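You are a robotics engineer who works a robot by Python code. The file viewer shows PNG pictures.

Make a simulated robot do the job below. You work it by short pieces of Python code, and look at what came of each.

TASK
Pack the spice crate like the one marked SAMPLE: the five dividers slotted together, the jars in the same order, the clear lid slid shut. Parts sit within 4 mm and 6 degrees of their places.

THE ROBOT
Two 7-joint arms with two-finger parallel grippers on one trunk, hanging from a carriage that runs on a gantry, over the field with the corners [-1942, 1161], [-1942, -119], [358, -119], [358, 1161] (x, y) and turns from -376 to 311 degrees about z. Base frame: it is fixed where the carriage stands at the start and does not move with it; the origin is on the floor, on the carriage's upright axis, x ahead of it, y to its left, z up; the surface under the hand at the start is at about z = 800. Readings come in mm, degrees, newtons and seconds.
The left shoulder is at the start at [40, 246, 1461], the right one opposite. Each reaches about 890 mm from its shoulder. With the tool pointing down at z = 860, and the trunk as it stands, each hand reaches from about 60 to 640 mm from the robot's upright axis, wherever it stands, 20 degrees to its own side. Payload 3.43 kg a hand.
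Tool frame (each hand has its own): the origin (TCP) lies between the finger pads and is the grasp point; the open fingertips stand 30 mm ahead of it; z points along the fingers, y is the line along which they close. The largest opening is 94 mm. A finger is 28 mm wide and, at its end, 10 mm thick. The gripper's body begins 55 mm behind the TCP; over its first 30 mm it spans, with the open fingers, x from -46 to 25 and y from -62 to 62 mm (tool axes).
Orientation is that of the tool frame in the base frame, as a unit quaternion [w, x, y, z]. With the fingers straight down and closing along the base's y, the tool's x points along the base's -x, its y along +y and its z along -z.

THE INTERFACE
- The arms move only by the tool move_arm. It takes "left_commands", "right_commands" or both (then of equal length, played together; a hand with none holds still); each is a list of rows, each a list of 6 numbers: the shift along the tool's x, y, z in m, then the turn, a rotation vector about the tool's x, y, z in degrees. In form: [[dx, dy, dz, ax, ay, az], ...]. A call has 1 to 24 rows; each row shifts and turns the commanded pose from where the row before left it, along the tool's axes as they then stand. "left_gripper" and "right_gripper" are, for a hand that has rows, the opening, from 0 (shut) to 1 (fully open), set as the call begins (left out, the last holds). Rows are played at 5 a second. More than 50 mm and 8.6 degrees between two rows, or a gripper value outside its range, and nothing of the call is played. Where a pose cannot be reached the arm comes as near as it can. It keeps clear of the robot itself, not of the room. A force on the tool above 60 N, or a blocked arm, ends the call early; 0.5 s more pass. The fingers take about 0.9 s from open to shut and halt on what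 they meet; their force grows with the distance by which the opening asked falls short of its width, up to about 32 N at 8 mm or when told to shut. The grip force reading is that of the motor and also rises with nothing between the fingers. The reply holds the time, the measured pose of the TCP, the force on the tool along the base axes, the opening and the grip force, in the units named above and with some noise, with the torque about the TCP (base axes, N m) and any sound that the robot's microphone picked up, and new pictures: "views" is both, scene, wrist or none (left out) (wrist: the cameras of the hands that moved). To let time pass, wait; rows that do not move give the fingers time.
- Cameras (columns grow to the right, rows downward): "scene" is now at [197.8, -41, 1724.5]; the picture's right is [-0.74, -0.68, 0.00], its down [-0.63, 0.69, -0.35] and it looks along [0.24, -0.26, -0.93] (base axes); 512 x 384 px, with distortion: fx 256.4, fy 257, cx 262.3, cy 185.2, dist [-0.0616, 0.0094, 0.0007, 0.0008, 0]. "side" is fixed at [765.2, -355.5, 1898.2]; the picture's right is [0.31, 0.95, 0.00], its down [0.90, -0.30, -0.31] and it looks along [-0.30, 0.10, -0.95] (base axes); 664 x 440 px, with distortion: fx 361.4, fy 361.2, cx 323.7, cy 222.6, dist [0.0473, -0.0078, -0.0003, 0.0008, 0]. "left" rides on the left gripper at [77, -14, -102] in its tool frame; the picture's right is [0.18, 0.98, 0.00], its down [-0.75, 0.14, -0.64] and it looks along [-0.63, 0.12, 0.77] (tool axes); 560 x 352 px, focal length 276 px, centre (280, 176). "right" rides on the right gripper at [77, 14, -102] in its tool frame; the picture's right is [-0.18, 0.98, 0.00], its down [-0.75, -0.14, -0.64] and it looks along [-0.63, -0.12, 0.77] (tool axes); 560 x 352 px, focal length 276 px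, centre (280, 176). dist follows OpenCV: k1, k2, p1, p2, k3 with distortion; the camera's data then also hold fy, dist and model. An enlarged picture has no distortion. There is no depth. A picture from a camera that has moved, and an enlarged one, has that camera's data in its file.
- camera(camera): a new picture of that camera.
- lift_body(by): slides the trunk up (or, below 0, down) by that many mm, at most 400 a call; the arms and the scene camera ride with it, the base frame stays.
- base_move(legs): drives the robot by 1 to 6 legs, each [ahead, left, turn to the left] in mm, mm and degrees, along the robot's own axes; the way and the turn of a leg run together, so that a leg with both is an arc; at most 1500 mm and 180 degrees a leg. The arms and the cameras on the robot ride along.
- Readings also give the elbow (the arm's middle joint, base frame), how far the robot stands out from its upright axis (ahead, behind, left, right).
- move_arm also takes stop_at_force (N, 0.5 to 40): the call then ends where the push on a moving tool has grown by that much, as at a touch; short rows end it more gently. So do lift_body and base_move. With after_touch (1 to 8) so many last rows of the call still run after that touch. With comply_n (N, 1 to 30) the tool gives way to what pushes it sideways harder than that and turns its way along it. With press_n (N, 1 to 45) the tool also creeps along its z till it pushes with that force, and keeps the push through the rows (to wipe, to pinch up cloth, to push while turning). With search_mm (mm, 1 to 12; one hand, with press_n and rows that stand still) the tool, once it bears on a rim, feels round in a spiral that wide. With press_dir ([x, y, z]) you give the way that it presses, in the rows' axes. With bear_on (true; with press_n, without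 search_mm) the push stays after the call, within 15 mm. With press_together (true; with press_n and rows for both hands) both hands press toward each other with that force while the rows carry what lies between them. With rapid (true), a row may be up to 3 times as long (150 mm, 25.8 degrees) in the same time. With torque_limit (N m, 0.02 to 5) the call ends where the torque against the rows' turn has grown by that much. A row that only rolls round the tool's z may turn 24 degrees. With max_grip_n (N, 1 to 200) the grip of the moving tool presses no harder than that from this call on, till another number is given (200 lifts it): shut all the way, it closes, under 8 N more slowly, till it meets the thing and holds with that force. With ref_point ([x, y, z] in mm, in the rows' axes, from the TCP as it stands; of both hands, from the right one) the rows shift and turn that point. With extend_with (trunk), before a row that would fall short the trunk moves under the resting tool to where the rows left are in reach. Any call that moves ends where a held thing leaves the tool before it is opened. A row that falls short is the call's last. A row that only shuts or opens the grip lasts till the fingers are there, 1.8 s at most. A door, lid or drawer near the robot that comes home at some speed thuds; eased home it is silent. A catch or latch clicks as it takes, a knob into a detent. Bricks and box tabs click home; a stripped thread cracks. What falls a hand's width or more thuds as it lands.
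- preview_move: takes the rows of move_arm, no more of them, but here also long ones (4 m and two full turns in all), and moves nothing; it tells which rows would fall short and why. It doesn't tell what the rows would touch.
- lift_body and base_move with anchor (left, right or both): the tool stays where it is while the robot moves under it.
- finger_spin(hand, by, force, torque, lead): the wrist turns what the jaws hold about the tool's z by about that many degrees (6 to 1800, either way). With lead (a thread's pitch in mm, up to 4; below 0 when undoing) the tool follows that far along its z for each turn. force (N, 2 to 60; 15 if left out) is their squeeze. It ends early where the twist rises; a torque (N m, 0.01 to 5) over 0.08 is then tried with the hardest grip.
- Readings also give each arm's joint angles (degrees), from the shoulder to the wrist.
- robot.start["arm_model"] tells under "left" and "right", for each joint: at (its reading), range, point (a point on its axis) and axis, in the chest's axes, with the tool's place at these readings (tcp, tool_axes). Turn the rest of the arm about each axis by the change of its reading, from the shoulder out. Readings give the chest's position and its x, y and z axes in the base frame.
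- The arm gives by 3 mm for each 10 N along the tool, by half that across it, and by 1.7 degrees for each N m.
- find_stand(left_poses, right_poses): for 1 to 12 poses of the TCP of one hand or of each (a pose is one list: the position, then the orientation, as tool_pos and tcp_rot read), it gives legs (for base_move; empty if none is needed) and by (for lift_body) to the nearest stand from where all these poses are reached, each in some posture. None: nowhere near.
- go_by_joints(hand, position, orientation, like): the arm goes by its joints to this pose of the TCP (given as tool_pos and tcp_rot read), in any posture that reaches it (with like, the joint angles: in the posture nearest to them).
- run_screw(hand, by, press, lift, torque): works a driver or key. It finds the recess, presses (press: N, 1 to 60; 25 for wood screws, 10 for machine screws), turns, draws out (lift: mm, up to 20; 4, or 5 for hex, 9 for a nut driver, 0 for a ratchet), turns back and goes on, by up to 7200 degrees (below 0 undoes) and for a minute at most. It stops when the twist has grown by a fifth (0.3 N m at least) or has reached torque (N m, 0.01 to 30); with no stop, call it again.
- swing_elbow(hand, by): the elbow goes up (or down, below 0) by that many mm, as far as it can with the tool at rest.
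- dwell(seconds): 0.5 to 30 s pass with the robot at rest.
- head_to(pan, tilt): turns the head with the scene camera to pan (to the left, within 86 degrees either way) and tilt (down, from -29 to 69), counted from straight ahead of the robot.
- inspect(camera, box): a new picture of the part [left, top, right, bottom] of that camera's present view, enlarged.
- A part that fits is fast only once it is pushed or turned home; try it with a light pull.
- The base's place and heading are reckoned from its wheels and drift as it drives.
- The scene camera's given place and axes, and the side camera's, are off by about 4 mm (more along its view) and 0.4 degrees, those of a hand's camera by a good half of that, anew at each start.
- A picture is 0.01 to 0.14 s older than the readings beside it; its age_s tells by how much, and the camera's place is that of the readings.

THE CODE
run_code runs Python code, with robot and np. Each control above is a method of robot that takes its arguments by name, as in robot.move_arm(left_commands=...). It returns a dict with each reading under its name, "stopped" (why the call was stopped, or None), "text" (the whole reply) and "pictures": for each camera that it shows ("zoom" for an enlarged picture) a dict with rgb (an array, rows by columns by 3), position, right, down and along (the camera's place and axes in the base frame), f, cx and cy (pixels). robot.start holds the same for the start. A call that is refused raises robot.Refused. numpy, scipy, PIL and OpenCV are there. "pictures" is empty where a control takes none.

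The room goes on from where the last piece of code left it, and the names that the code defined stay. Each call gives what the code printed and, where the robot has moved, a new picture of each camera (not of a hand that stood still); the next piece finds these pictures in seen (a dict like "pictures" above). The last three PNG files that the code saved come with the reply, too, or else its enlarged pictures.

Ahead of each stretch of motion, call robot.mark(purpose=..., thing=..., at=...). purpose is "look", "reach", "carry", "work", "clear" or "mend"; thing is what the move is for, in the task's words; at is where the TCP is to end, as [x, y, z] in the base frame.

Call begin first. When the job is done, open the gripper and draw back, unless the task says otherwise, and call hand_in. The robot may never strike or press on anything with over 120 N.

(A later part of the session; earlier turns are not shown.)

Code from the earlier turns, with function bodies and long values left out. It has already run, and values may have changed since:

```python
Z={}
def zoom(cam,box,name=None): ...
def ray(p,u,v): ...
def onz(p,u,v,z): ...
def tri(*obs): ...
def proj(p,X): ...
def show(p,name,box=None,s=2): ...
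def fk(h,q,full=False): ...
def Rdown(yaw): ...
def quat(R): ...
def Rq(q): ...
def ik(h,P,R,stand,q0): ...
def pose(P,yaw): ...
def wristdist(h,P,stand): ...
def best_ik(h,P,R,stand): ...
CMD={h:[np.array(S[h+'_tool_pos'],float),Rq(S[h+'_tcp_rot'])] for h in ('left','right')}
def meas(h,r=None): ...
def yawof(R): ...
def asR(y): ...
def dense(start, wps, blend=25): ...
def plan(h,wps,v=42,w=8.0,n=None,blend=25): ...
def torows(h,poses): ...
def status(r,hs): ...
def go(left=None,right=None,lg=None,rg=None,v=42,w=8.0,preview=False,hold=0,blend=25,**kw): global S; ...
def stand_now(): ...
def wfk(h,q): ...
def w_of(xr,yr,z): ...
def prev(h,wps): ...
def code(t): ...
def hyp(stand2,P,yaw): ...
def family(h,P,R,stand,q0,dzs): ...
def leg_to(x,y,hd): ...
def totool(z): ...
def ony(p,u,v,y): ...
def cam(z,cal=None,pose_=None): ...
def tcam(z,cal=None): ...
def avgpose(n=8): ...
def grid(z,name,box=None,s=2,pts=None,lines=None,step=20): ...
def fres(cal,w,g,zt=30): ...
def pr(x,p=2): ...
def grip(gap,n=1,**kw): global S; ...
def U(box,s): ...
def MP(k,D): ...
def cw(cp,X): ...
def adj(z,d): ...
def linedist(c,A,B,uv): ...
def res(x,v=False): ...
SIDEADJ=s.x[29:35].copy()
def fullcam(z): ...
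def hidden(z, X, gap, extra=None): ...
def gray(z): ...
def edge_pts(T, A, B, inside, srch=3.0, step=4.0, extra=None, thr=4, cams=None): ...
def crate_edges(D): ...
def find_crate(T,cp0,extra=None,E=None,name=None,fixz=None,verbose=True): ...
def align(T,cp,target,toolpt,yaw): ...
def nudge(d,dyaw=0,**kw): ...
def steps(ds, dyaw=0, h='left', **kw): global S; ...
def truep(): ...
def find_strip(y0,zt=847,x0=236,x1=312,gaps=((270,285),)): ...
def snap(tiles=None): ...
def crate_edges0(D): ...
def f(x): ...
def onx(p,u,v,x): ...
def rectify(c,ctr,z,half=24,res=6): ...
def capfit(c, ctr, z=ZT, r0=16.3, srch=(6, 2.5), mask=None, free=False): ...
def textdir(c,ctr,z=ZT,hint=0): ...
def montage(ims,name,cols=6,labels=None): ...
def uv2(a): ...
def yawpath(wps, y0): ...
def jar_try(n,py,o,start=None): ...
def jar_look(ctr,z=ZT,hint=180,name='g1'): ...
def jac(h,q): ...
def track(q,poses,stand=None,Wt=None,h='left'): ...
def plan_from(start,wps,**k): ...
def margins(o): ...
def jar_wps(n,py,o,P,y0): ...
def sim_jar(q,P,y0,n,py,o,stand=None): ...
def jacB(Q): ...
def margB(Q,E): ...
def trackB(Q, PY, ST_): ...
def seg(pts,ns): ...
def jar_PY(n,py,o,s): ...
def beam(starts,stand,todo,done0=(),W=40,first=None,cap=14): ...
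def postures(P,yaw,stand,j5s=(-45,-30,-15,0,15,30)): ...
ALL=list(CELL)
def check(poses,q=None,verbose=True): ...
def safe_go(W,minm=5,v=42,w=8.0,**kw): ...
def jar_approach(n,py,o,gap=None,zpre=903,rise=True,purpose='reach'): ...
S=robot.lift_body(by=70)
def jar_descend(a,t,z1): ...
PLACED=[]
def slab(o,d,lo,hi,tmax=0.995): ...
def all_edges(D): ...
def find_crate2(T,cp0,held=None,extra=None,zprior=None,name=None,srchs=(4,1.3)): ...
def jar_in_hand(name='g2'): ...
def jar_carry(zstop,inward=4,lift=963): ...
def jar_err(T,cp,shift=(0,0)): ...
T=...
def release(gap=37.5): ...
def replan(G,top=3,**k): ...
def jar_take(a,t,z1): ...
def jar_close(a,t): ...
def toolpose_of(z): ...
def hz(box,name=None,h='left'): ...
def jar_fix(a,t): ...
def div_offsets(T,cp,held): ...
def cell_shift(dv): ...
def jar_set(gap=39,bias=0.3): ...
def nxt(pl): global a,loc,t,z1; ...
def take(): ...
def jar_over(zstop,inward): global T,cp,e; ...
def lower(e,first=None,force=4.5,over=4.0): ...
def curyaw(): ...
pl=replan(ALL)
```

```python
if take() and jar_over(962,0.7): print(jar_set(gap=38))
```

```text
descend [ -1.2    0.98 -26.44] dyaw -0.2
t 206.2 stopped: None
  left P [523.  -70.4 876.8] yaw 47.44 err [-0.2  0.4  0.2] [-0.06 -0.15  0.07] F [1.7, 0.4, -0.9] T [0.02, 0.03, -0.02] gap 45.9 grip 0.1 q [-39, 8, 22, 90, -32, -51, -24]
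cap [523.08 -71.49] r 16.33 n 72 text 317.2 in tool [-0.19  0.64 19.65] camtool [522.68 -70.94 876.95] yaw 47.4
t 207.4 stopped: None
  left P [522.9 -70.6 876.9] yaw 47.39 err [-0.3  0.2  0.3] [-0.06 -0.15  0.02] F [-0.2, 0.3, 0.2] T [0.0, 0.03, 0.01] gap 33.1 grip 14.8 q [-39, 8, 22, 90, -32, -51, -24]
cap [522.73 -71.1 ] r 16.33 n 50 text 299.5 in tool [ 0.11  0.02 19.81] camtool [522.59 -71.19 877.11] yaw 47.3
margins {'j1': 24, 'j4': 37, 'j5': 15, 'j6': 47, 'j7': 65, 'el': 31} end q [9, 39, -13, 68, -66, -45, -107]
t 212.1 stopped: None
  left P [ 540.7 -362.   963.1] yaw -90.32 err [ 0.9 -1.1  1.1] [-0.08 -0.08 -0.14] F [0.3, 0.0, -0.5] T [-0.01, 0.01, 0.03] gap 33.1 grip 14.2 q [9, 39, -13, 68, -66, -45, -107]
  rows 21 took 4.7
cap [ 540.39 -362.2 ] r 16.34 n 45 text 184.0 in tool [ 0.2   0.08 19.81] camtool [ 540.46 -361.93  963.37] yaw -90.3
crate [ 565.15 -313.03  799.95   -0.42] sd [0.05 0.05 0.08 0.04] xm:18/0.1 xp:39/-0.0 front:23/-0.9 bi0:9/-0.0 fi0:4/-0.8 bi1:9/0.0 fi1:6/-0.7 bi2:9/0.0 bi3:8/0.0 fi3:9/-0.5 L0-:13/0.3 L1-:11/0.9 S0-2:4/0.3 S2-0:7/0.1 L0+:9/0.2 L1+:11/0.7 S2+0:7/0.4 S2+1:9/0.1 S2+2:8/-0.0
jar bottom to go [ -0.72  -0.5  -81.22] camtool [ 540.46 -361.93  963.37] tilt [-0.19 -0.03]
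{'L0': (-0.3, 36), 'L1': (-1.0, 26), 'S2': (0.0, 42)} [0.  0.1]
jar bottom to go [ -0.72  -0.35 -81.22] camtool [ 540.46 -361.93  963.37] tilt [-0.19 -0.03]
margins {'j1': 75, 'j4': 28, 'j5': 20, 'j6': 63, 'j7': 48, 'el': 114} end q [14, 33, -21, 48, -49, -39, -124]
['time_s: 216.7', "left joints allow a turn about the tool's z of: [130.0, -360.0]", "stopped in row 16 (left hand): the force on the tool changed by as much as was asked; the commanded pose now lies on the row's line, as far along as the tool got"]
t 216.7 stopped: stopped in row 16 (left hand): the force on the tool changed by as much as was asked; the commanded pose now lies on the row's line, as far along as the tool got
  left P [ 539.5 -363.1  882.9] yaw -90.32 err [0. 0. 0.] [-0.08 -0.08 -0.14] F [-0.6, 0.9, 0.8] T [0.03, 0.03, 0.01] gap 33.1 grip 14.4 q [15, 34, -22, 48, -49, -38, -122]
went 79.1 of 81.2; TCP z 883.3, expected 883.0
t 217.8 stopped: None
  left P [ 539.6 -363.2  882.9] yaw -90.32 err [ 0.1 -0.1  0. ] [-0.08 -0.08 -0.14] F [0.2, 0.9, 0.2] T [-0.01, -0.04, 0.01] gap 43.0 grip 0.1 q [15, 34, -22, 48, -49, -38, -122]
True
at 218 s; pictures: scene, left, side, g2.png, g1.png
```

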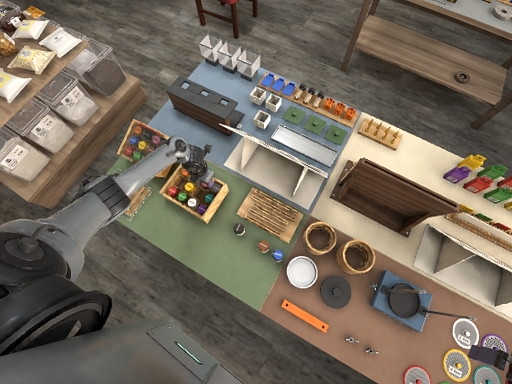

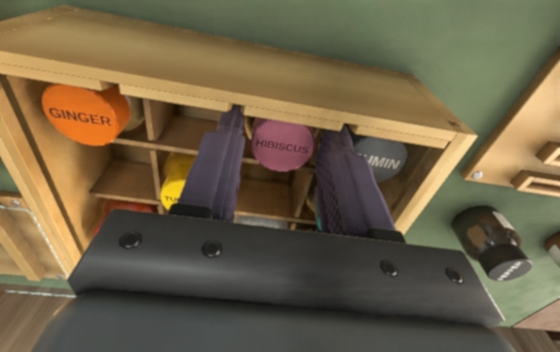

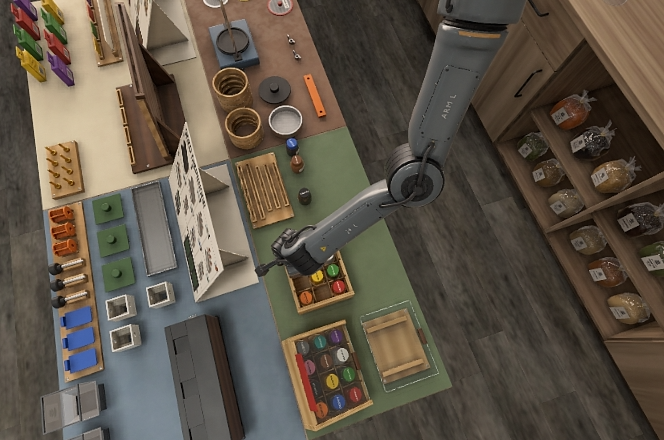

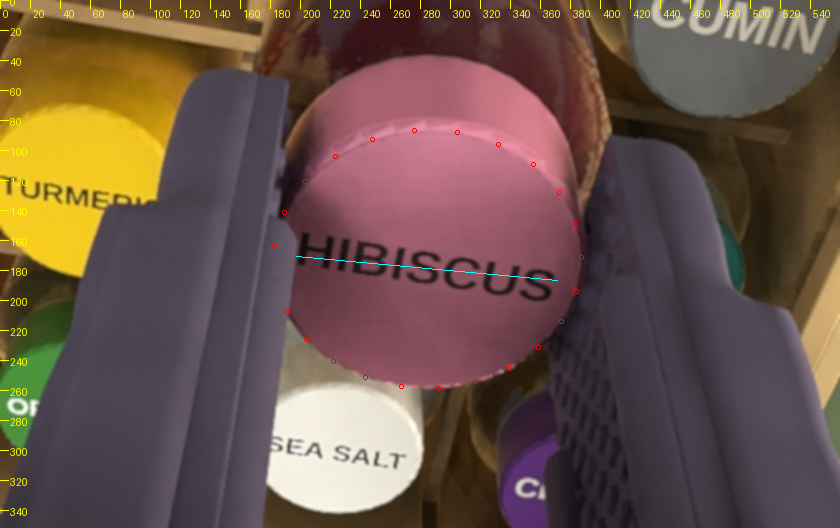

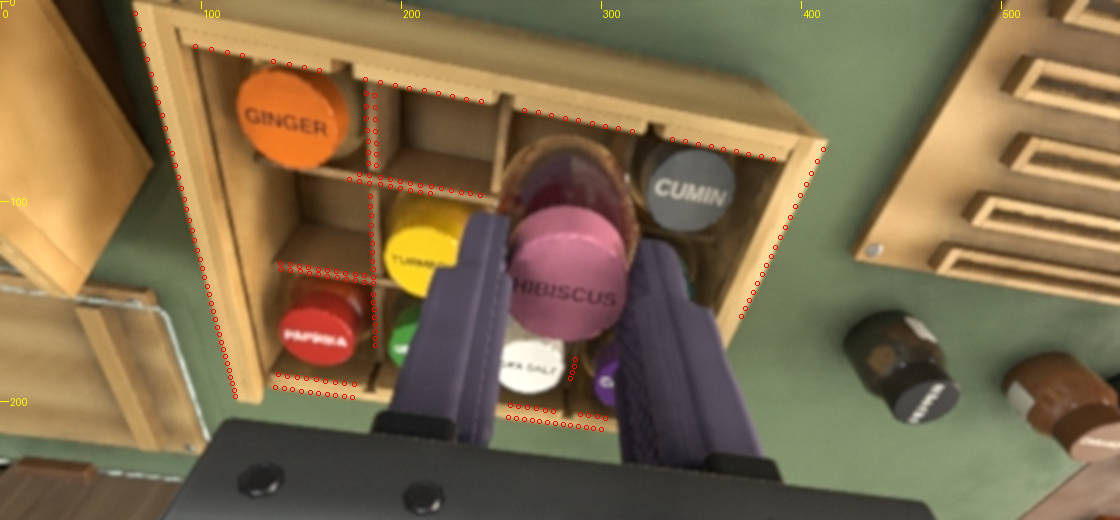

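```python
Z['T_hib']=T
pl=replan(ALL,top=4)
q=np.array(S['left_joint angles']);s_=np.r_[CMD['left'][0],curyaw()]
for n,py,o,*_ in pl:
    PY=jar_PY(n,py,o,s_);tr=track(q,[(p[:3],Rdown(p[3])) for p in PY]);M=margB(np.array([a for a,_ in tr]),np.array([e for _,e in tr]));i=M[:,5].argmin()
    print(n,PY[i],tr[i][0],tr[i][1]);q=tr[-1][0];s_=PY[-1]
for q in ([-6,-5,40,98,-29,-89,-97],[-2,-4,29,81,11,-77,-36],[20,-2,-14,52,-10,-72,-61],[-5,-1,-8,99,-17,-94,-60],[28,-13,-37,76,25,-107,14]): print(q,jac('left',np.array(q,float))[3][3])
```

```text
46 8 [('popp', 0, 8, 'el'), ('cinn', 0, 14, 'el'), ('pepp', -90, 16, 'el')]
87 7 [('cinn', 45, 10, 'el'), ('popp', 0, 7, 'el'), ('pepp', -90, 18, 'el')]
98 7 [('popp', 0, 8, 'el'), ('pepp', -90, 19, 'j5'), ('cinn', 0, 7, 'el')]
poppy [ 145.9 -256.7  878.    14.6] [  0.2   2.1 -36.7  69.6  -4.9 -68.4 -29. ] [  66.4  239.8 -339.1]
cinnamon [ 430.3 -294.4  964.     0.1] [-12.   -0.1  18.   94.3 -27.  -82.  -75.7] [  -1.4  255.4 -337.6]
pepper [ 357.6 -281.   962.3   -5.3] [-15.3   1.8   4.   97.2 -19.2 -81.6 -74.5] [ -19.   258.9 -334.8]
[-6, -5, 40, 98, -29, -89, -97] [  28.4  236.7 -339.9]
[-2, -4, 29, 81, 11, -77, -36] [  55.6  237.7 -339.8]
[20, -2, -14, 52, -10, -72, -61] [ 184.3  226.8 -307.5]
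[-5, -1, -8, 99, -17, -94, -60] [  41.4  235.9 -340.1]
[28, -13, -37, 76, 25, -107, 14] [ 215.1  151.6 -276. ]
at 218 s; pictures: none, as the robot has not moved
```

```python
print(nxt(pl))
zoom('side',[275,225,365,315],'s23');grid(Z['s23'],'g2',s=1.2)
```

```text
NEXT poppy 0 0
margins {'j1': 61, 'j4': 35, 'j5': 26, 'j6': 31, 'j7': 54, 'el': 10} end q [-1, 3, -36, 76, -6, -73, -29]
t 221.4 stopped: None
  left P [ 146.7 -254.3  903.4] yaw 14.59 err [0.8 2.4 0.4] [-0.1  -0.13 -0.01] F [-0.9, 0.0, 0.4] T [0.02, 0.03, -0.01] gap 37.9 grip 0.1 q [-1, 4, -37, 76, -7, -73, -27]
  rows 16 took 3.6
cap [ 145.81 -256.99] r 16.47 n 68 text 194.0 in tool [-1.19  2.1  46.2 ] camtool [ 146.27 -254.7   903.5 ] yaw 14.5
True
at 221 s; pictures: scene, left, side, g1.png, g2.png
```

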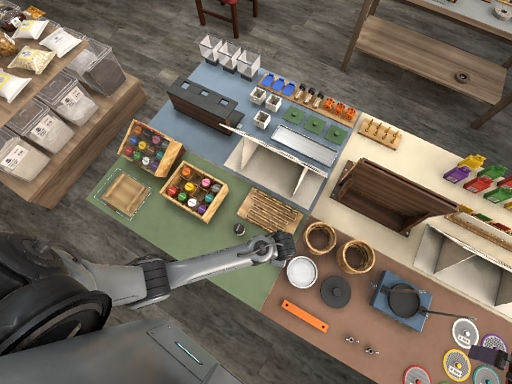

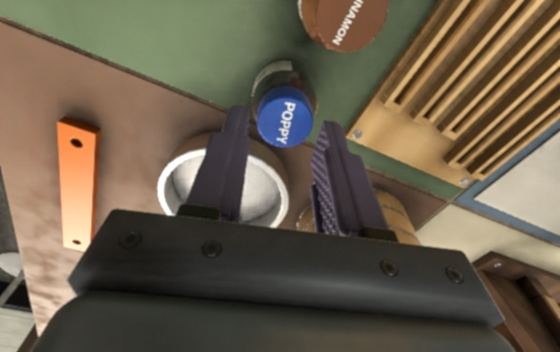

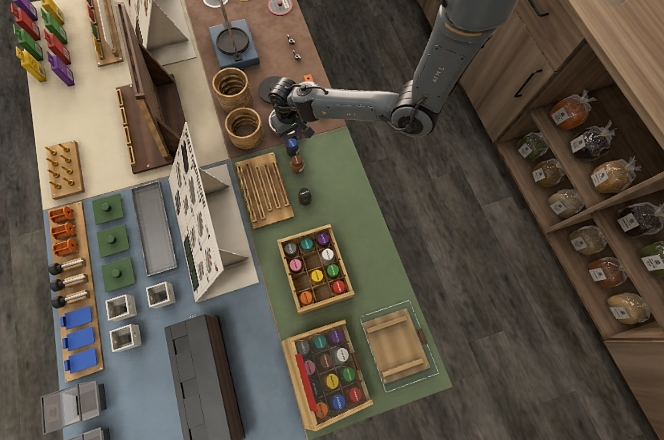

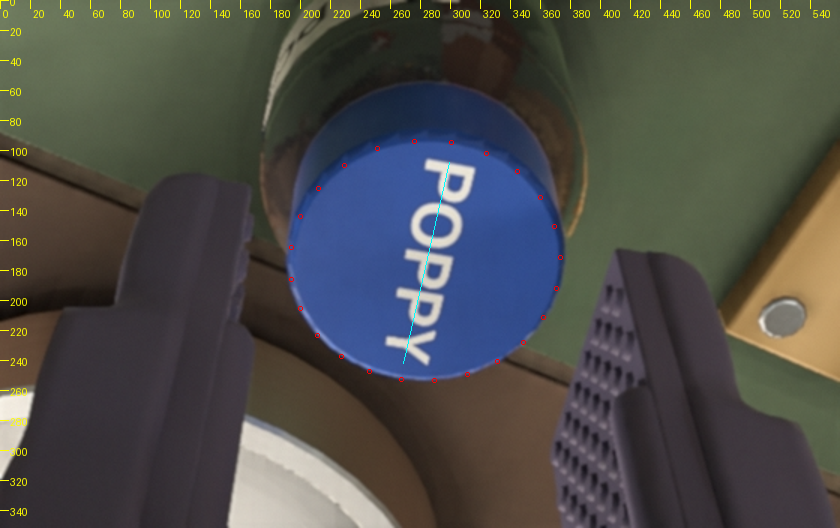

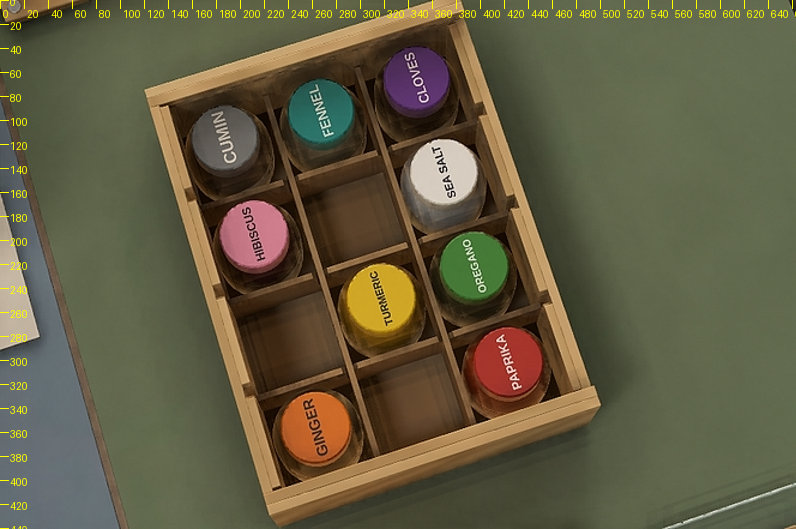

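```python
if take() and jar_over(962,0.7): print(jar_set(gap=38))
```

```text
descend [ -0.55  -2.31 -25.7 ] dyaw -0.2
t 222.6 stopped: None
  left P [ 145.8 -256.8  876.3] yaw 14.59 err [ 0.4  2.2 -1. ] [ 0.01 -0.11  0.18] F [0.4, -0.6, 0.6] T [-0.02, -0.02, -0.04] gap 45.8 grip 0.1 q [1, 2, -38, 69, -6, -68, -27]
cap [ 145.76 -257.73] r 16.35 n 73 text 194.0 in tool [-0.05  0.38 19.38] camtool [ 145.63 -257.35  876.68] yaw 14.5
t 223.8 stopped: None
  left P [ 145.1 -257.8  877.3] yaw 14.59 err [-0.3  1.2  0. ] [ 0.01 -0.11  0.18] F [0.2, -0.4, -0.3] T [-0.03, -0.01, -0.02] gap 32.9 grip 14.5 q [1, 2, -38, 69, -6, -68, -27]
cap [ 145.65 -257.56] r 16.34 n 52 text 194.2 in tool [ 0.18  0.11 20.5 ] camtool [ 145.32 -257.52  877.8 ] yaw 14.5
margins {'j1': 52, 'j4': 46, 'j5': 34, 'j6': 25, 'j7': 92, 'el': 10} end q [1, 15, 41, 70, -48, -76, -80]
t 227.5 stopped: None
  left P [ 637.1 -311.7  961.4] yaw 0.11 err [-2.   0.4 -0.6] [ 0.   -0.11 -0.1 ] F [0.0, 0.3, -1.5] T [0.02, 0.02, 0.03] gap 32.9 grip 15.1 q [1, 14, 42, 71, -46, -76, -82]
  rows 16 took 3.7
cap [ 637.53 -312.3 ] r 16.37 n 52 text 179.8 in tool [ 0.15  0.17 20.5 ] camtool [ 637.31 -312.13  962.06] yaw 0.2
crate [ 565.05 -311.45  800.61   -0.28] sd [0.05 0.03 0.08 0.03] xpi:35/-0.0 back:18/-0.0 front:40/-0.0 fi1:7/-0.0 fi2:9/0.0 bi3:9/-0.0 fi3:9/0.1 L0-:17/0.4 S0-1:5/0.5 L0+:17/0.2 S0+1:6/0.7
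jar bottom to go [  2.31   0.3  -78.71] camtool [ 637.31 -312.13  962.06] tilt [ 0.01 -0.2 ]
{'L0': (-0.2, 36), 'S0': (0.7, 17), 'S2': (0.1, 14)} [-0.2 -0.1]
jar bottom to go [  2.06   0.2  -78.71] camtool [ 637.31 -312.13  962.06] tilt [ 0.01 -0.2 ]
margins {'j1': 67, 'j4': 31, 'j5': 39, 'j6': 34, 'j7': 85, 'el': 64} end q [3, 20, 29, 51, -33, -60, -87]
['time_s: 232.2', "left joints allow a turn about the tool's z of: [210.0, -360.0]", "stopped in row 16 (left hand): the force on the tool changed by as much as was asked; the commanded pose now lies on the row's line, as far along as the tool got"]
t 232.2 stopped: stopped in row 16 (left hand): the force on the tool changed by as much as was asked; the commanded pose now lies on the row's line, as far along as the tool got
  left P [ 640.6 -311.5  883.6] yaw 0.23 err [0. 0. 0.] [ 0.   -0.11  0.02] F [-0.6, -0.1, 0.9] T [0.01, -0.02, 0.01] gap 32.9 grip 14.6 q [3, 20, 29, 51, -33, -60, -86]
went 78.4 of 78.7; TCP z 884.1, expected 883.6
t 233.1 stopped: None
  left P [ 640.6 -311.4  883.6] yaw 0.23 err [0.  0.1 0. ] [ 0.   -0.11  0.02] F [0.1, -0.1, -0.3] T [0.02, 0.0, 0.0] gap 38.3 grip 0.0 q [3, 20, 29, 51, -33, -60, -86]
True
at 233 s; pictures: scene, left, side, g2.png, g1.png
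```

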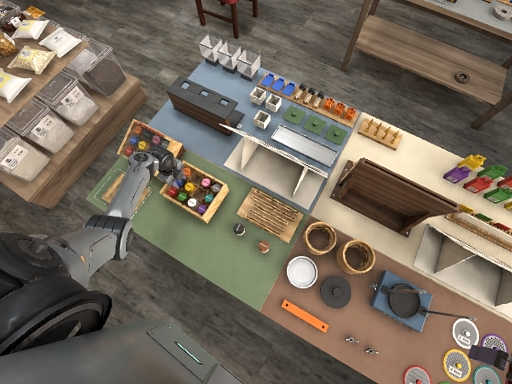

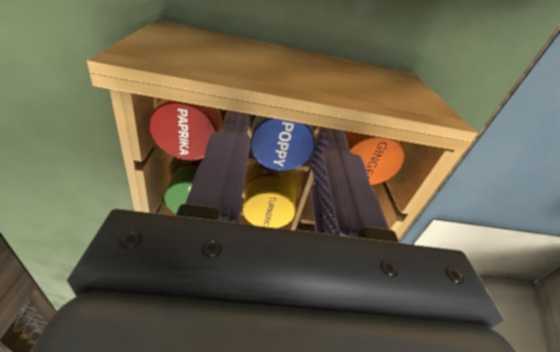

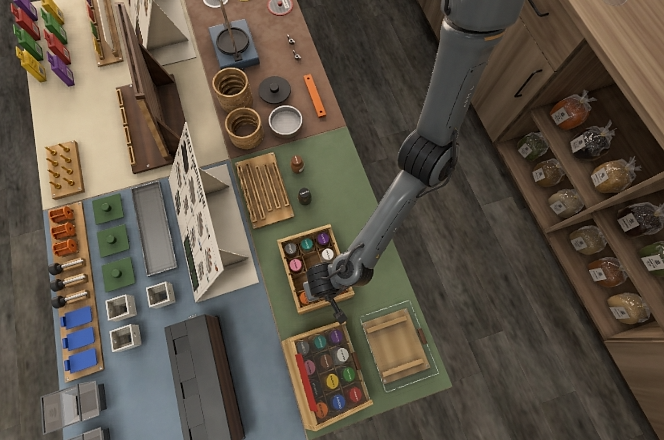

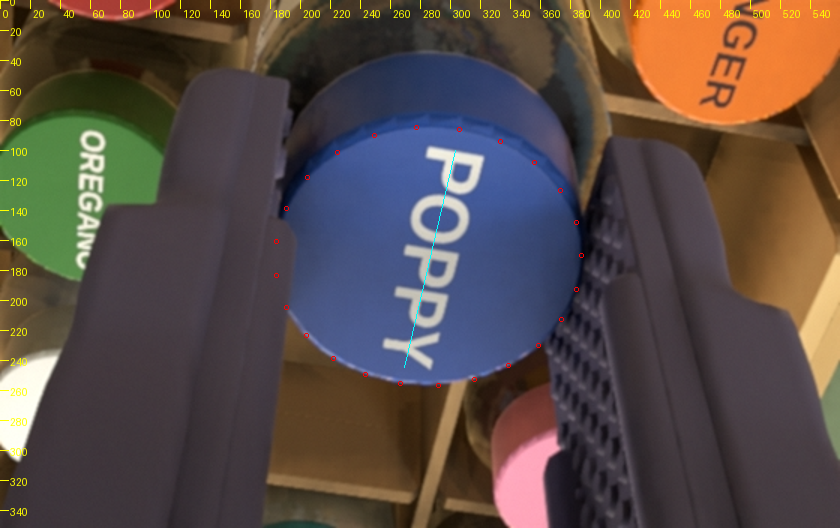

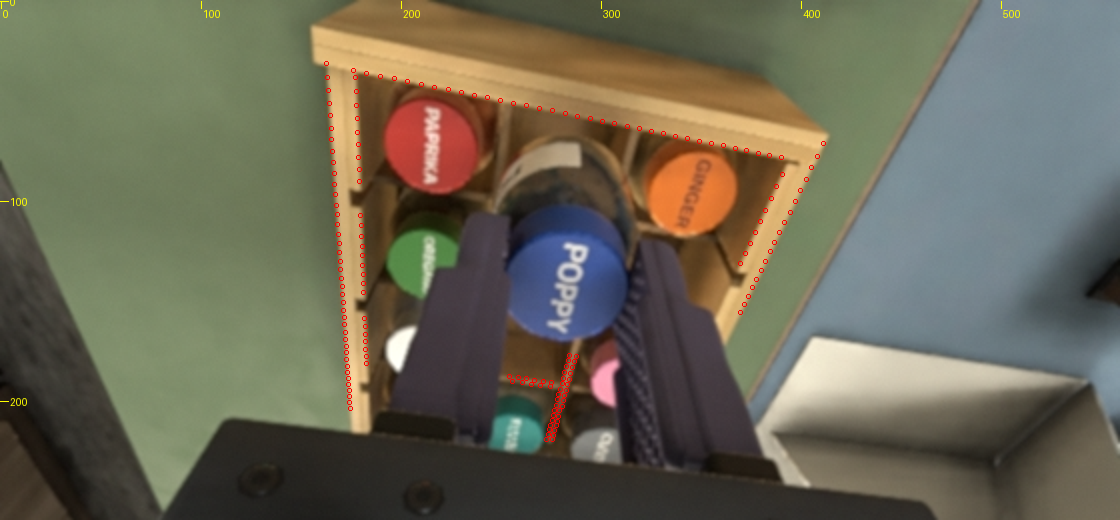

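```python
pl=replan(ALL,top=5)
print(nxt(pl))
zoom('side',[275,225,365,315],'s23');grid(Z['s23'],'g2',s=1.2)
```

```text
7 14 [('cinn', 0, 14, 'el'), ('pepp', -90, 16, 'el')]
63 7 [('pepp', -90, 19, 'el'), ('cinn', 0, 7, 'el')]
222 0 [('cinn', 45, 0, 'el'), ('pepp', -90, 12, 'el')]
NEXT cinnamon 0 0
margins {'j1': 52, 'j4': 38, 'j5': 43, 'j6': 31, 'j7': 88, 'el': 19} end q [-7, 6, -26, 82, -6, -73, -52]
t 236.0 stopped: None
  left P [ 212.1 -257.8  902.3] yaw 0.23 err [ 1.1  2.1 -0.7] [ 0.12 -0.23 -0.07] F [-1.0, -0.2, 0.9] T [0.0, -0.03, -0.01] gap 38.3 grip 0.2 q [-8, 6, -26, 82, -5, -73, -53]
  rows 13 took 2.9
cap [ 210.52 -260.59] r 16.28 n 61 text 180.0 in tool [-1.64  2.4  45.33] camtool [ 211.97 -258.25  902.64] yaw 0.2
True
at 236 s; pictures: scene, left, side, g1.png, g2.png
```

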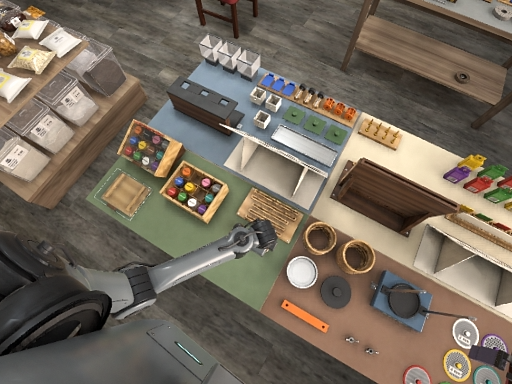

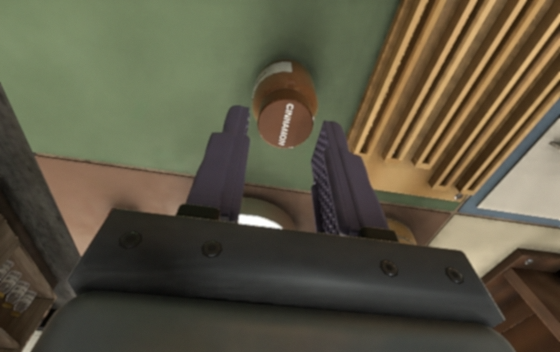

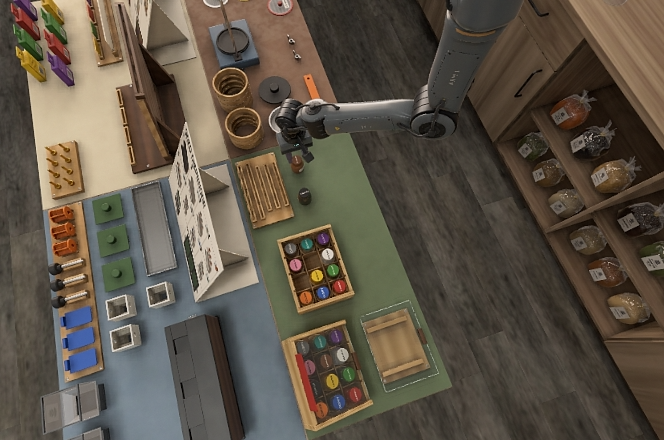

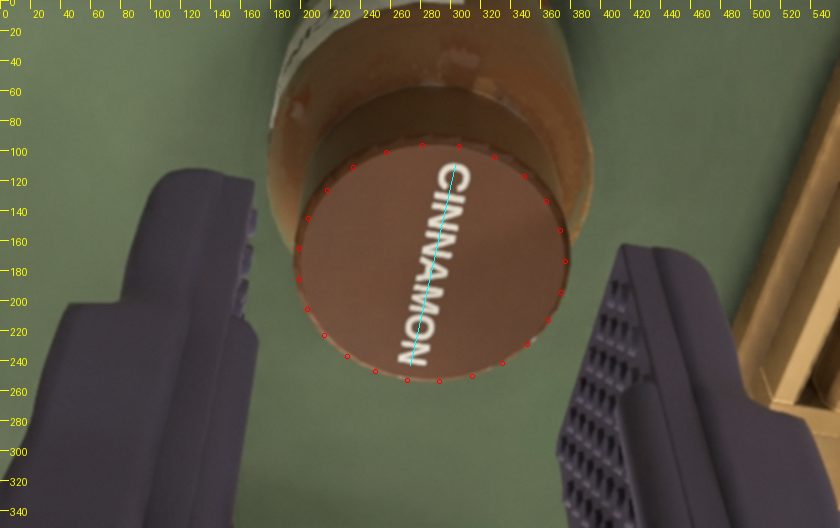

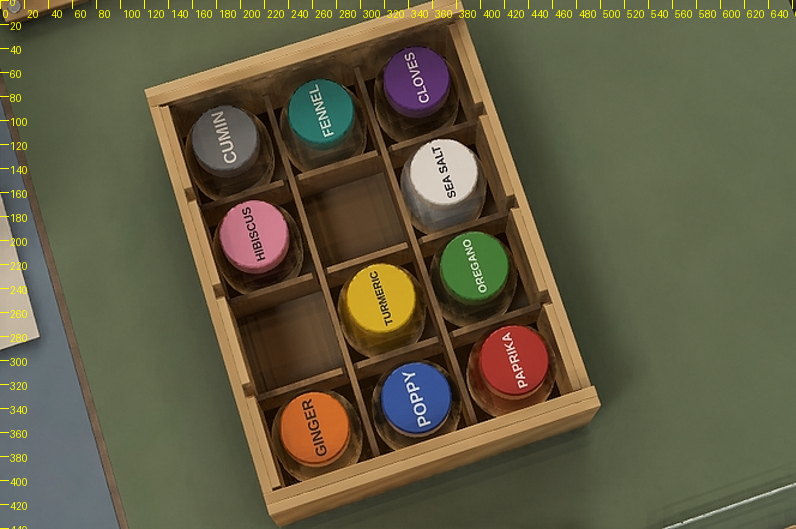

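```python
if take() and jar_over(934,0): print(jar_set(gap=38))
```

```text
descend [ -1.55  -2.37 -24.84] dyaw 0.1
t 237.1 stopped: None
  left P [ 209.6 -261.2  876.8] yaw 0.23 err [ 0.2  1.1 -1.4] [ 0.   -0.11 -0.19] F [-0.2, -0.1, 1.1] T [0.02, -0.01, 0.01] gap 45.8 grip 0.0 q [-5, 5, -28, 75, -5, -68, -52]
cap [ 211.09 -260.76] r 16.07 n 80 text 180.0 in tool [ 1.82 -0.4  19.07] camtool [ 209.24 -261.16  876.37] yaw 0.2
t 238.5 stopped: None
  left P [ 209.3 -261.4  876.9] yaw 0.23 err [-0.1  0.9 -1.3] [ 0.   -0.11 -0.19] F [0.2, -0.5, 1.0] T [-0.04, 0.05, 0.02] gap 33.4 grip 14.4 q [-5, 5, -28, 75, -5, -68, -52]
cap [ 211.22 -261.42] r 15.99 n 53 text 180.0 in tool [ 2.2   0.06 19.19] camtool [ 208.98 -261.35  876.48] yaw 0.2
margins {'j1': 51, 'j4': 46, 'j5': 52, 'j6': 25, 'j7': 85, 'el': 13} end q [-4, 5, 31, 79, -30, -76, -86]
t 241.5 stopped: None
  left P [ 535.9 -310.8  932.9] yaw -0.34 err [-1.9  0.8 -1.1] [ 0.11 -0.11 -0.27] F [-0.2, 1.0, -0.5] T [0.02, -0.01, 0.0] gap 33.4 grip 15.1 q [-5, 6, 30, 79, -30, -76, -86]
  rows 13 took 3.0
cap [ 538.07 -310.74] r 16.16 n 53 text 179.5 in tool [ 1.93  0.05 19.19] camtool [ 536.09 -310.73  933.33] yaw -0.4
crate [ 565.15 -311.17  799.52   -0.53] sd [0.08 0.04 0.06 0.05] xm:14/0.0 back:28/-0.0 front:27/-0.1 fi0:9/0.0 bi1:9/-0.0 fi1:9/-0.0 bi2:9/-0.0 fi2:3/-0.0 L0-:10/0.5 L1-:7/1.1 S1-0:8/0.0 S1-1:8/-0.1 S1-2:9/-0.2 L0+:9/0.5 L1+:10/1.0 S1+0:8/0.1 S1+2:4/-0.2
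jar bottom to go [  1.79  -0.4  -51.93] camtool [ 536.09 -310.73  933.33] tilt [ 0.15 -0.15]
{'L0': (-0.5, 19), 'L1': (-1.0, 17), 'S1': (-0.1, 48)} [-0.1 -0.8]
jar bottom to go [  1.73  -1.15 -51.93] camtool [ 536.09 -310.73  933.33] tilt [ 0.15 -0.15]
margins {'j1': 62, 'j4': 45, 'j5': 55, 'j6': 35, 'j7': 85, 'el': 37} end q [-2, 10, 24, 65, -24, -65, -87]
['time_s: 244.7', "left joints allow a turn about the tool's z of: [210.0, -360.0]", "stopped in row 10 (left hand): the force on the tool changed by as much as was asked; the commanded pose now lies on the row's line, as far along as the tool got"]
t 244.7 stopped: stopped in row 10 (left hand): the force on the tool changed by as much as was asked; the commanded pose now lies on the row's line, as far along as the tool got
  left P [ 538.8 -312.6  883.1] yaw -0.34 err [0. 0. 0.] [ 0.11 -0.   -0.27] F [0.3, 0.1, -0.4] T [-0.01, 0.0, -0.02] gap 33.4 grip 14.9 q [-2, 10, 24, 66, -25, -66, -86]
went 50.9 of 51.9; TCP z 883.8, expected 882.7
t 245.4 stopped: None
  left P [ 540.  -312.3  882.6] yaw -0.34 err [ 1.2  0.3 -0.5] [ 0.11 -0.   -0.27] F [0.0, 0.4, -0.2] T [0.01, -0.04, -0.03] gap 38.2 grip 0.1 q [-2, 10, 24, 66, -25, -66, -86]
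True
at 245 s; pictures: scene, left, side, g2.png, g1.png
```

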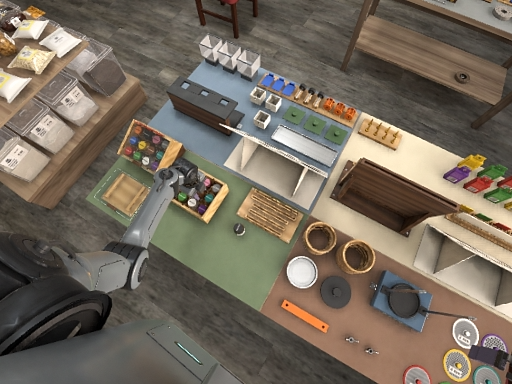

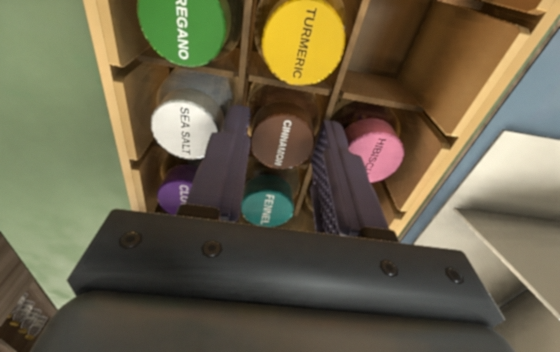

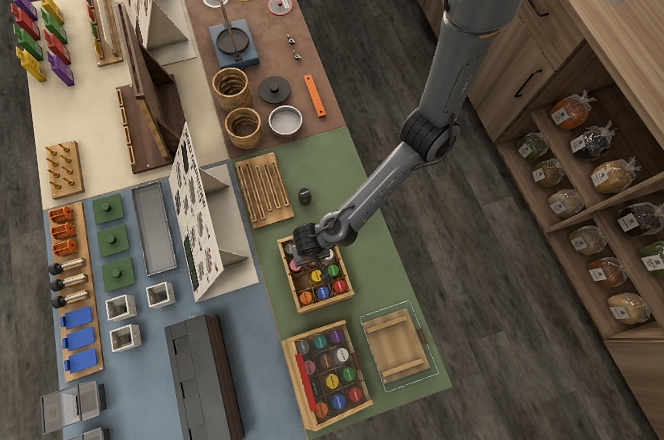

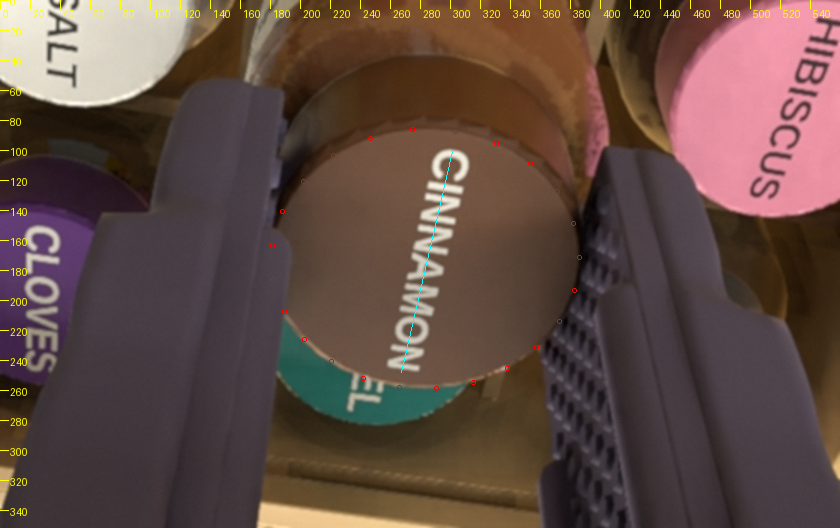

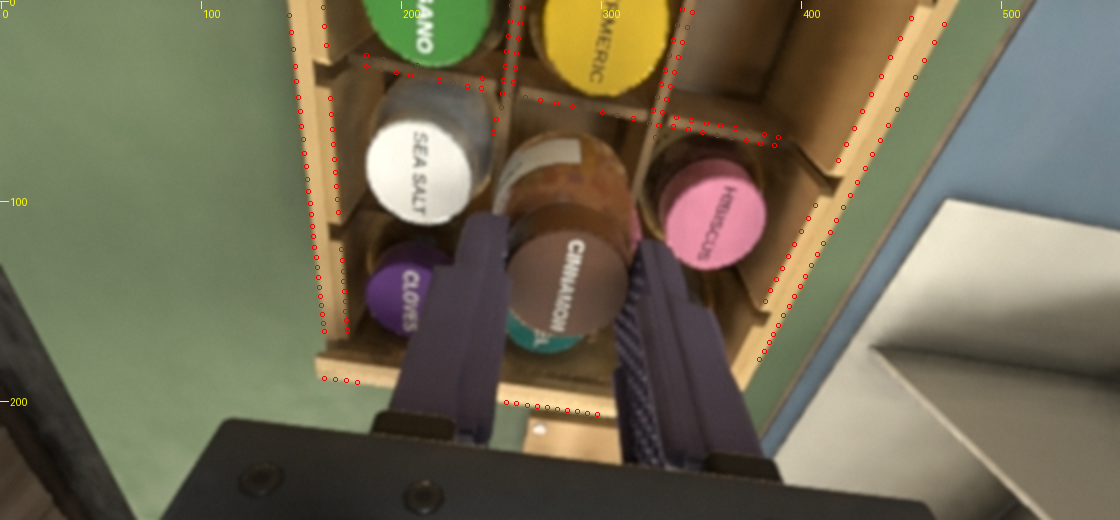

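```python
import inspect as _i
print(PLACED)
print(meas('left'))
pl=replan(ALL); print(pl)
```

```text
['cumin', 'cloves', 'ginger', 'turmeric', 'salt', 'paprika', 'fennel', 'oregano', 'hibiscus', 'poppy', 'cinnamon']
(array([ 540. , -312.3,  882.6]), array([[ 1., -0.,  0.],
       [-0., -1.,  0.],
       [-0., -0., -1.]]))
7 16 [('pepp', -90, 16, 'el')]
7560 -73 [('pepp', 90, -73, 'el')]
(('pepper', -90, 0, 16, 'el'),)
at 245 s; pictures: none, as the robot has not moved
```

```python
print(nxt(pl))
```

```text
NEXT pepper -90 0
margins {'j1': 51, 'j4': 52, 'j5': 56, 'j6': 32, 'j7': 87, 'el': 18} end q [-14, 4, -5, 86, -8, -72, -67]
t 247.5 stopped: None
  left P [ 327.8 -269.1  902.7] yaw 5.16 err [-0.7  1.8 -0.3] [-0.11 -0.12 -0.14] F [0.4, -0.1, -0.3] T [-0.03, 0.01, 0.0] gap 38.2 grip 0.1 q [-14, 4, -5, 86, -8, -72, -66]
  rows 8 took 2.1
cap [ 327.36 -271.38] r 16.56 n 52 text 274.8 in tool [-1.33  1.62 46.56] camtool [ 328.35 -269.6   903.86] yaw 5.1
True
at 247 s; pictures: scene, left, side, g1.png
```

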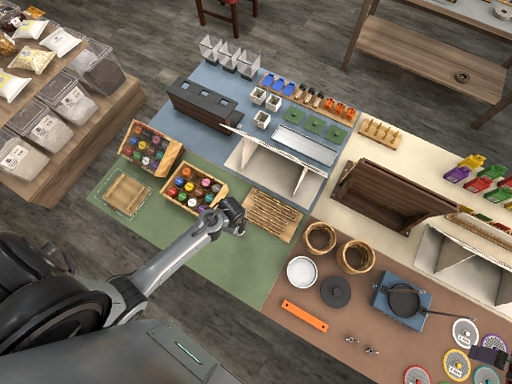

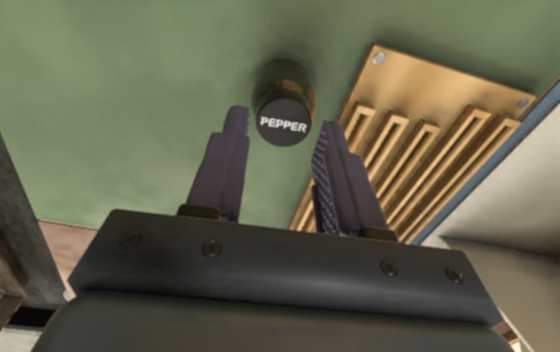

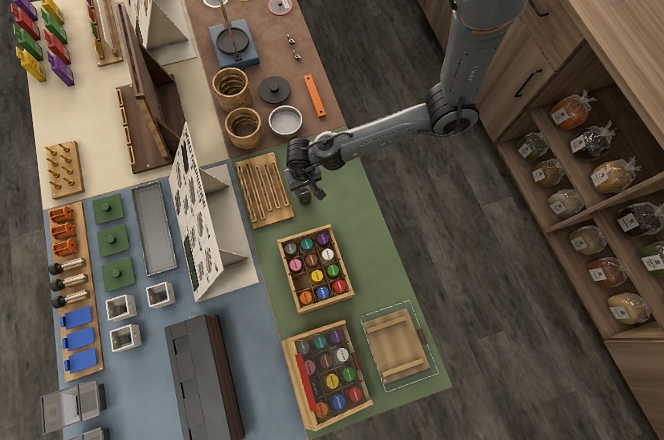

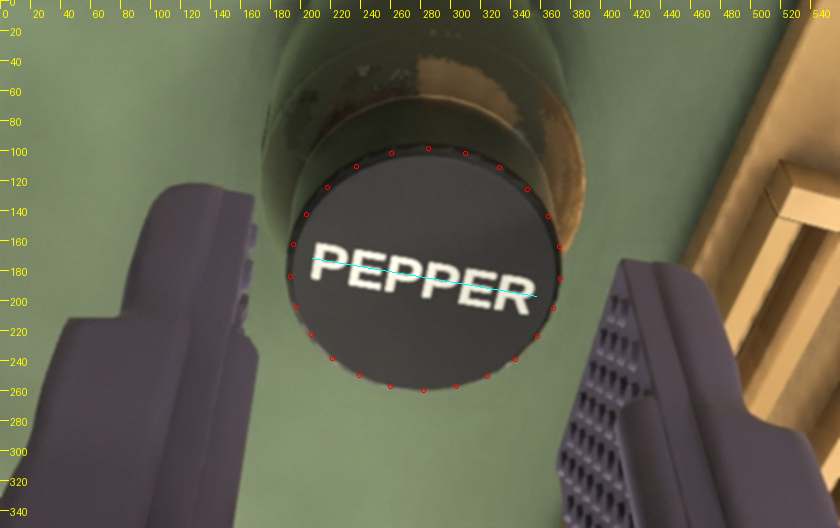

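```python
if take() and jar_over(962,0.7): print(jar_set(gap=38))
```

```text
descend [ -1.09  -1.76 -26.06] dyaw -0.1
t 248.7 stopped: None
  left P [ 328.  -270.8  878.2] yaw 5.16 err [0.6 1.9 1.3] [-0.11 -0.12 -0.09] F [0.4, -0.1, 0.6] T [0.0, -0.02, -0.02] gap 46.0 grip 0.1 q [-12, 4, -6, 80, -8, -68, -66]
cap [ 326.69 -270.44] r 16.32 n 60 text 274.8 in tool [-1.22 -0.19 20.93] camtool [ 327.88 -270.51  878.23] yaw 5.0
t 249.8 stopped: None
  left P [ 328.3 -271.6  877.2] yaw 5.16 err [0.9 1.1 0.3] [-0.11 -0.12 -0.09] F [0.7, 0.2, 0.0] T [-0.02, -0.03, -0.01] gap 32.9 grip 14.4 q [-12, 4, -6, 80, -8, -68, -66]
cap [ 327.46 -271.59] r 16.09 n 51 text 274.8 in tool [-0.33  0.14 20.31] camtool [ 327.73 -271.4   877.61] yaw 5.1
margins {'j1': 50, 'j4': 43, 'j5': 21, 'j6': 26, 'j7': 31, 'el': 15} end q [5, 24, 21, 63, -60, -66, -141]
t 253.4 stopped: None
  left P [ 589.6 -362.3  962.6] yaw -90.00 err [-0.3 -0.7  0.6] [0.08 0.24 0.02] F [-0.1, 0.0, -0.2] T [0.0, 0.01, 0.01] gap 32.9 grip 14.7 q [6, 24, 21, 63, -60, -67, -142]
  rows 16 took 3.6
cap [ 589.81 -362.98] r 16.59 n 44 text 179.8 in tool [ 0.26  0.1  20.31] camtool [ 589.96 -362.74  962.71] yaw -90.0
crate [ 564.92 -312.2   799.67   -0.4 ] sd [0.04 0.05 0.06 0.03] xm:32/0.0 xp:39/-0.0 front:13/-0.8 bi0:9/-0.0 bi1:9/0.0 fi1:4/-0.6 bi2:9/0.1 fi2:6/-0.5 bi3:9/0.1 S1-2:4/0.6 S1+2:4/0.6
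jar bottom to go [ -0.2    0.24 -80.44] camtool [ 589.96 -362.74  962.71] tilt [0.07 0.14]
{'L0': (-0.1, 28), 'S0': (0.2, 8), 'S1': (0.6, 8)} [0.3 0.2]
jar bottom to go [  0.1    0.49 -80.44] camtool [ 589.96 -362.74  962.71] tilt [0.07 0.14]
margins {'j1': 71, 'j4': 24, 'j5': 27, 'j6': 43, 'j7': 17, 'el': 87} end q [11, 25, 8, 44, -40, -52, -155]
['time_s: 257.9', "left joints allow a turn about the tool's z of: [120.0, -360.0]", "stopped in row 15 (left hand): the force on the tool changed by as much as was asked; the commanded pose now lies on the row's line, as far along as the tool got"]
t 257.9 stopped: stopped in row 15 (left hand): the force on the tool changed by as much as was asked; the commanded pose now lies on the row's line, as far along as the tool got
  left P [ 589.8 -360.1  883.9] yaw -89.84 err [0. 0. 0.] [0.   0.16 0.19] F [-0.2, -0.4, -0.1] T [-0.02, -0.03, -0.01] gap 32.9 grip 14.5 q [11, 26, 8, 44, -41, -52, -154]
went 78.1 of 80.4; TCP z 884.1, expected 883.4
t 258.6 stopped: None
  left P [ 589.8 -360.1  883.8] yaw -90.49 err [ 0.   0.  -0.1] [ 0.08  0.08 -0.46] F [-0.5, -0.6, 0.2] T [0.04, 0.0, -0.05] gap 38.0 grip 0.0 q [11, 26, 7, 44, -41, -52, -154]
True
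at 259 s; pictures: scene, left, side, g2.png, g1.png
```

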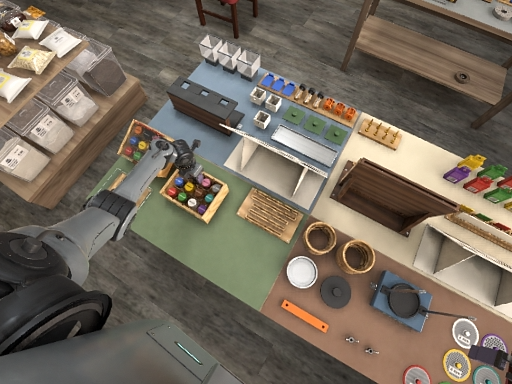

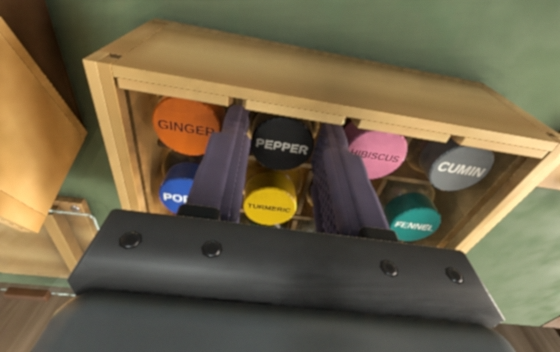

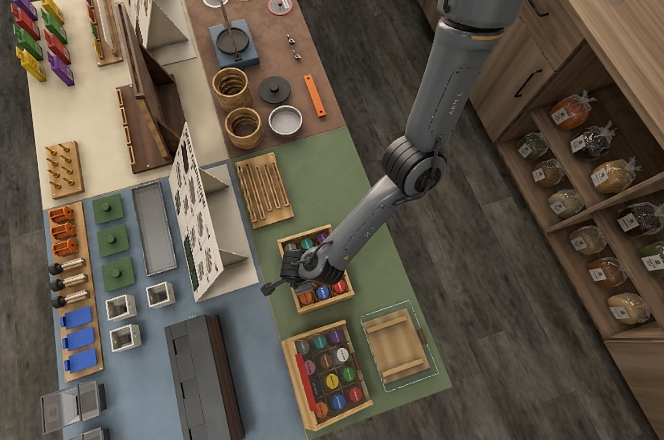

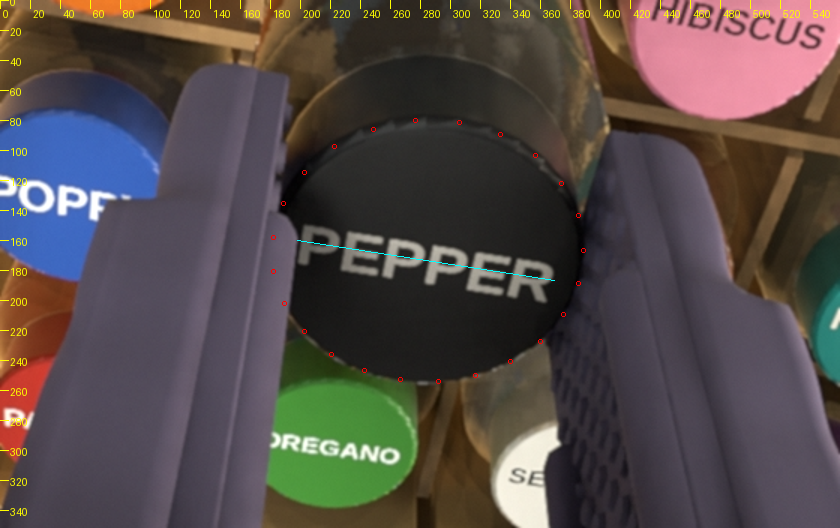

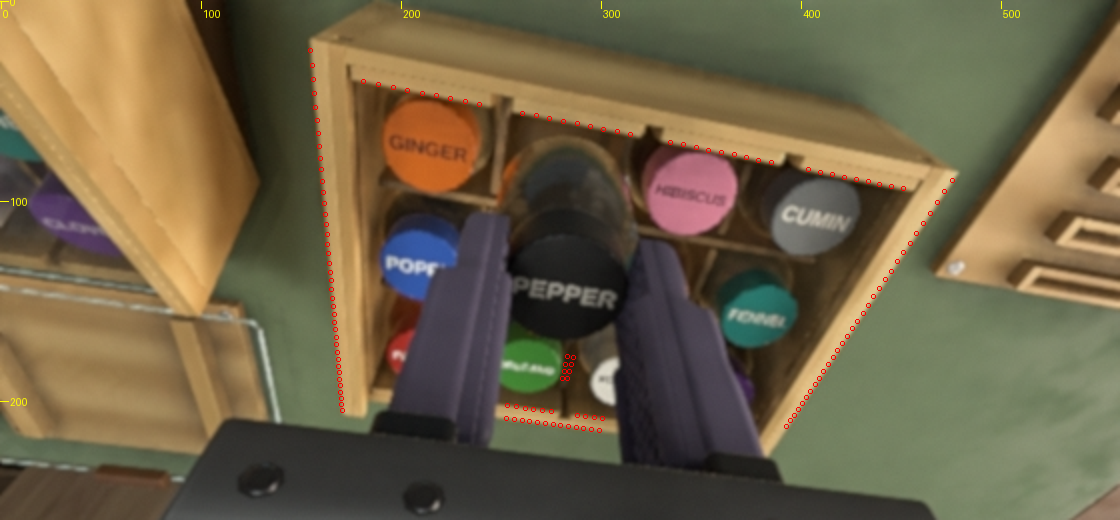

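```python
print(SIDEADJ)
print({k:(v['rgb'].shape if 'rgb' in v else None) for k,v in Z.items()})
zl=zoom('side',[350,290,450,400],'s_lid2')
zs=zoom('side',[270,310,390,440],'s_samp2')
```

```text
[ 4.7  4.   3.  -0.   0.  -0.1]
{'s_sample': (441, 664, 3), 's_crate': (441, 664, 3), 's_rack': (441, 664, 3), 'c_rack': (384, 512, 3), 'c_crate': (384, 512, 3), 'c_sample': (384, 512, 3), 's_crateA': (441, 664, 3), 's_crateB': (441, 664, 3), 's_lid': (441, 664, 3), 'r0_crate': (352, 560, 3), 'l0_crate': (352, 560, 3), 'c_rack2': (384, 512, 3), 's_jars': (441, 664, 3), 'c_jars': (384, 512, 3), 'c_sample2': (384, 512, 3), 's_board': (441, 664, 3), 'c_board': (384, 512, 3), 'r0_board': (352, 560, 3), 'c1_rack': (384, 512, 3), 's1_rack': (441, 664, 3), 'c1_jars': (384, 512, 3), 'c1_shaker': (384, 512, 3), 's1_shaker': (441, 664, 3), 'fL_open': (352, 560, 3), 'fR_open': (352, 560, 3), 'c2_crate': (384, 512, 3), 'l2_sample': (352, 560, 3), 'l2_crate': (352, 560, 3), 'c2_sample': (384, 512, 3), 'l2_jars': (352, 560, 3), 'l2_sample2': (352, 560, 3), 'l3_rackA': (352, 560, 3), 'l3_rackB': (352, 560, 3), 'c3_crate': (384, 512, 3), 'f16': (352, 560, 3), 's3_rack': (441, 664, 3), 'l4_A': (352, 560, 3), 'l4_B': (352, 560, 3), 'l5': (352, 560, 3), 'l6': (352, 560, 3), 's6': (441, 664, 3), 'l6_A': (352, 560, 3), 'l6_B': (352, 560, 3), 'l6_C': (352, 560, 3), 'l6_D': (352, 560, 3), 'l6_E': (352, 560, 3), 's6b': (441, 664, 3), 's7': (441, 664, 3), 's8': (441, 664, 3), 'l9': (352, 560, 3), 'l10': (352, 560, 3), 's11': (441, 664, 3), 'rack3': (352, 560, 3), 'rack3b': (352, 560, 3), 'l12': (352, 560, 3), 's12': (441, 664, 3), 's13': (441, 664, 3), 'c14': (384, 512, 3), 'l15': (352, 560, 3), 's16': (441, 664, 3), 'c16': (384, 512, 3), 'l16': (352, 560, 3), 'l16A': (352, 560, 3), 's16b': (441, 664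, 3), 'c16b': (384, 512, 3), 's17': (441, 664, 3), 'l17': (352, 560, 3), 'c18': (384, 512, 3), 's18': (441, 664, 3), 'l19': (352, 560, 3), 's20': (441, 664, 3), 'c20': (384, 512, 3), 'l20': (352, 560, 3), 'l21': (352, 560, 3), 's21': (441, 664, 3), 'jT': (352, 560, 3), 'jT0': (352, 560, 3), 'j21': (352, 560, 3), 's22': (441, 664, 3), 's22_lid': (441, 664, 3), 'l22_h': (352, 560, 3), 'c22': (384, 512, 3), 's23': (441, 664, 3), 'T_oreg': None, 'T_hib': None}
at 259 s; pictures: 1147_zoom.png, 1148_zoom.png
```

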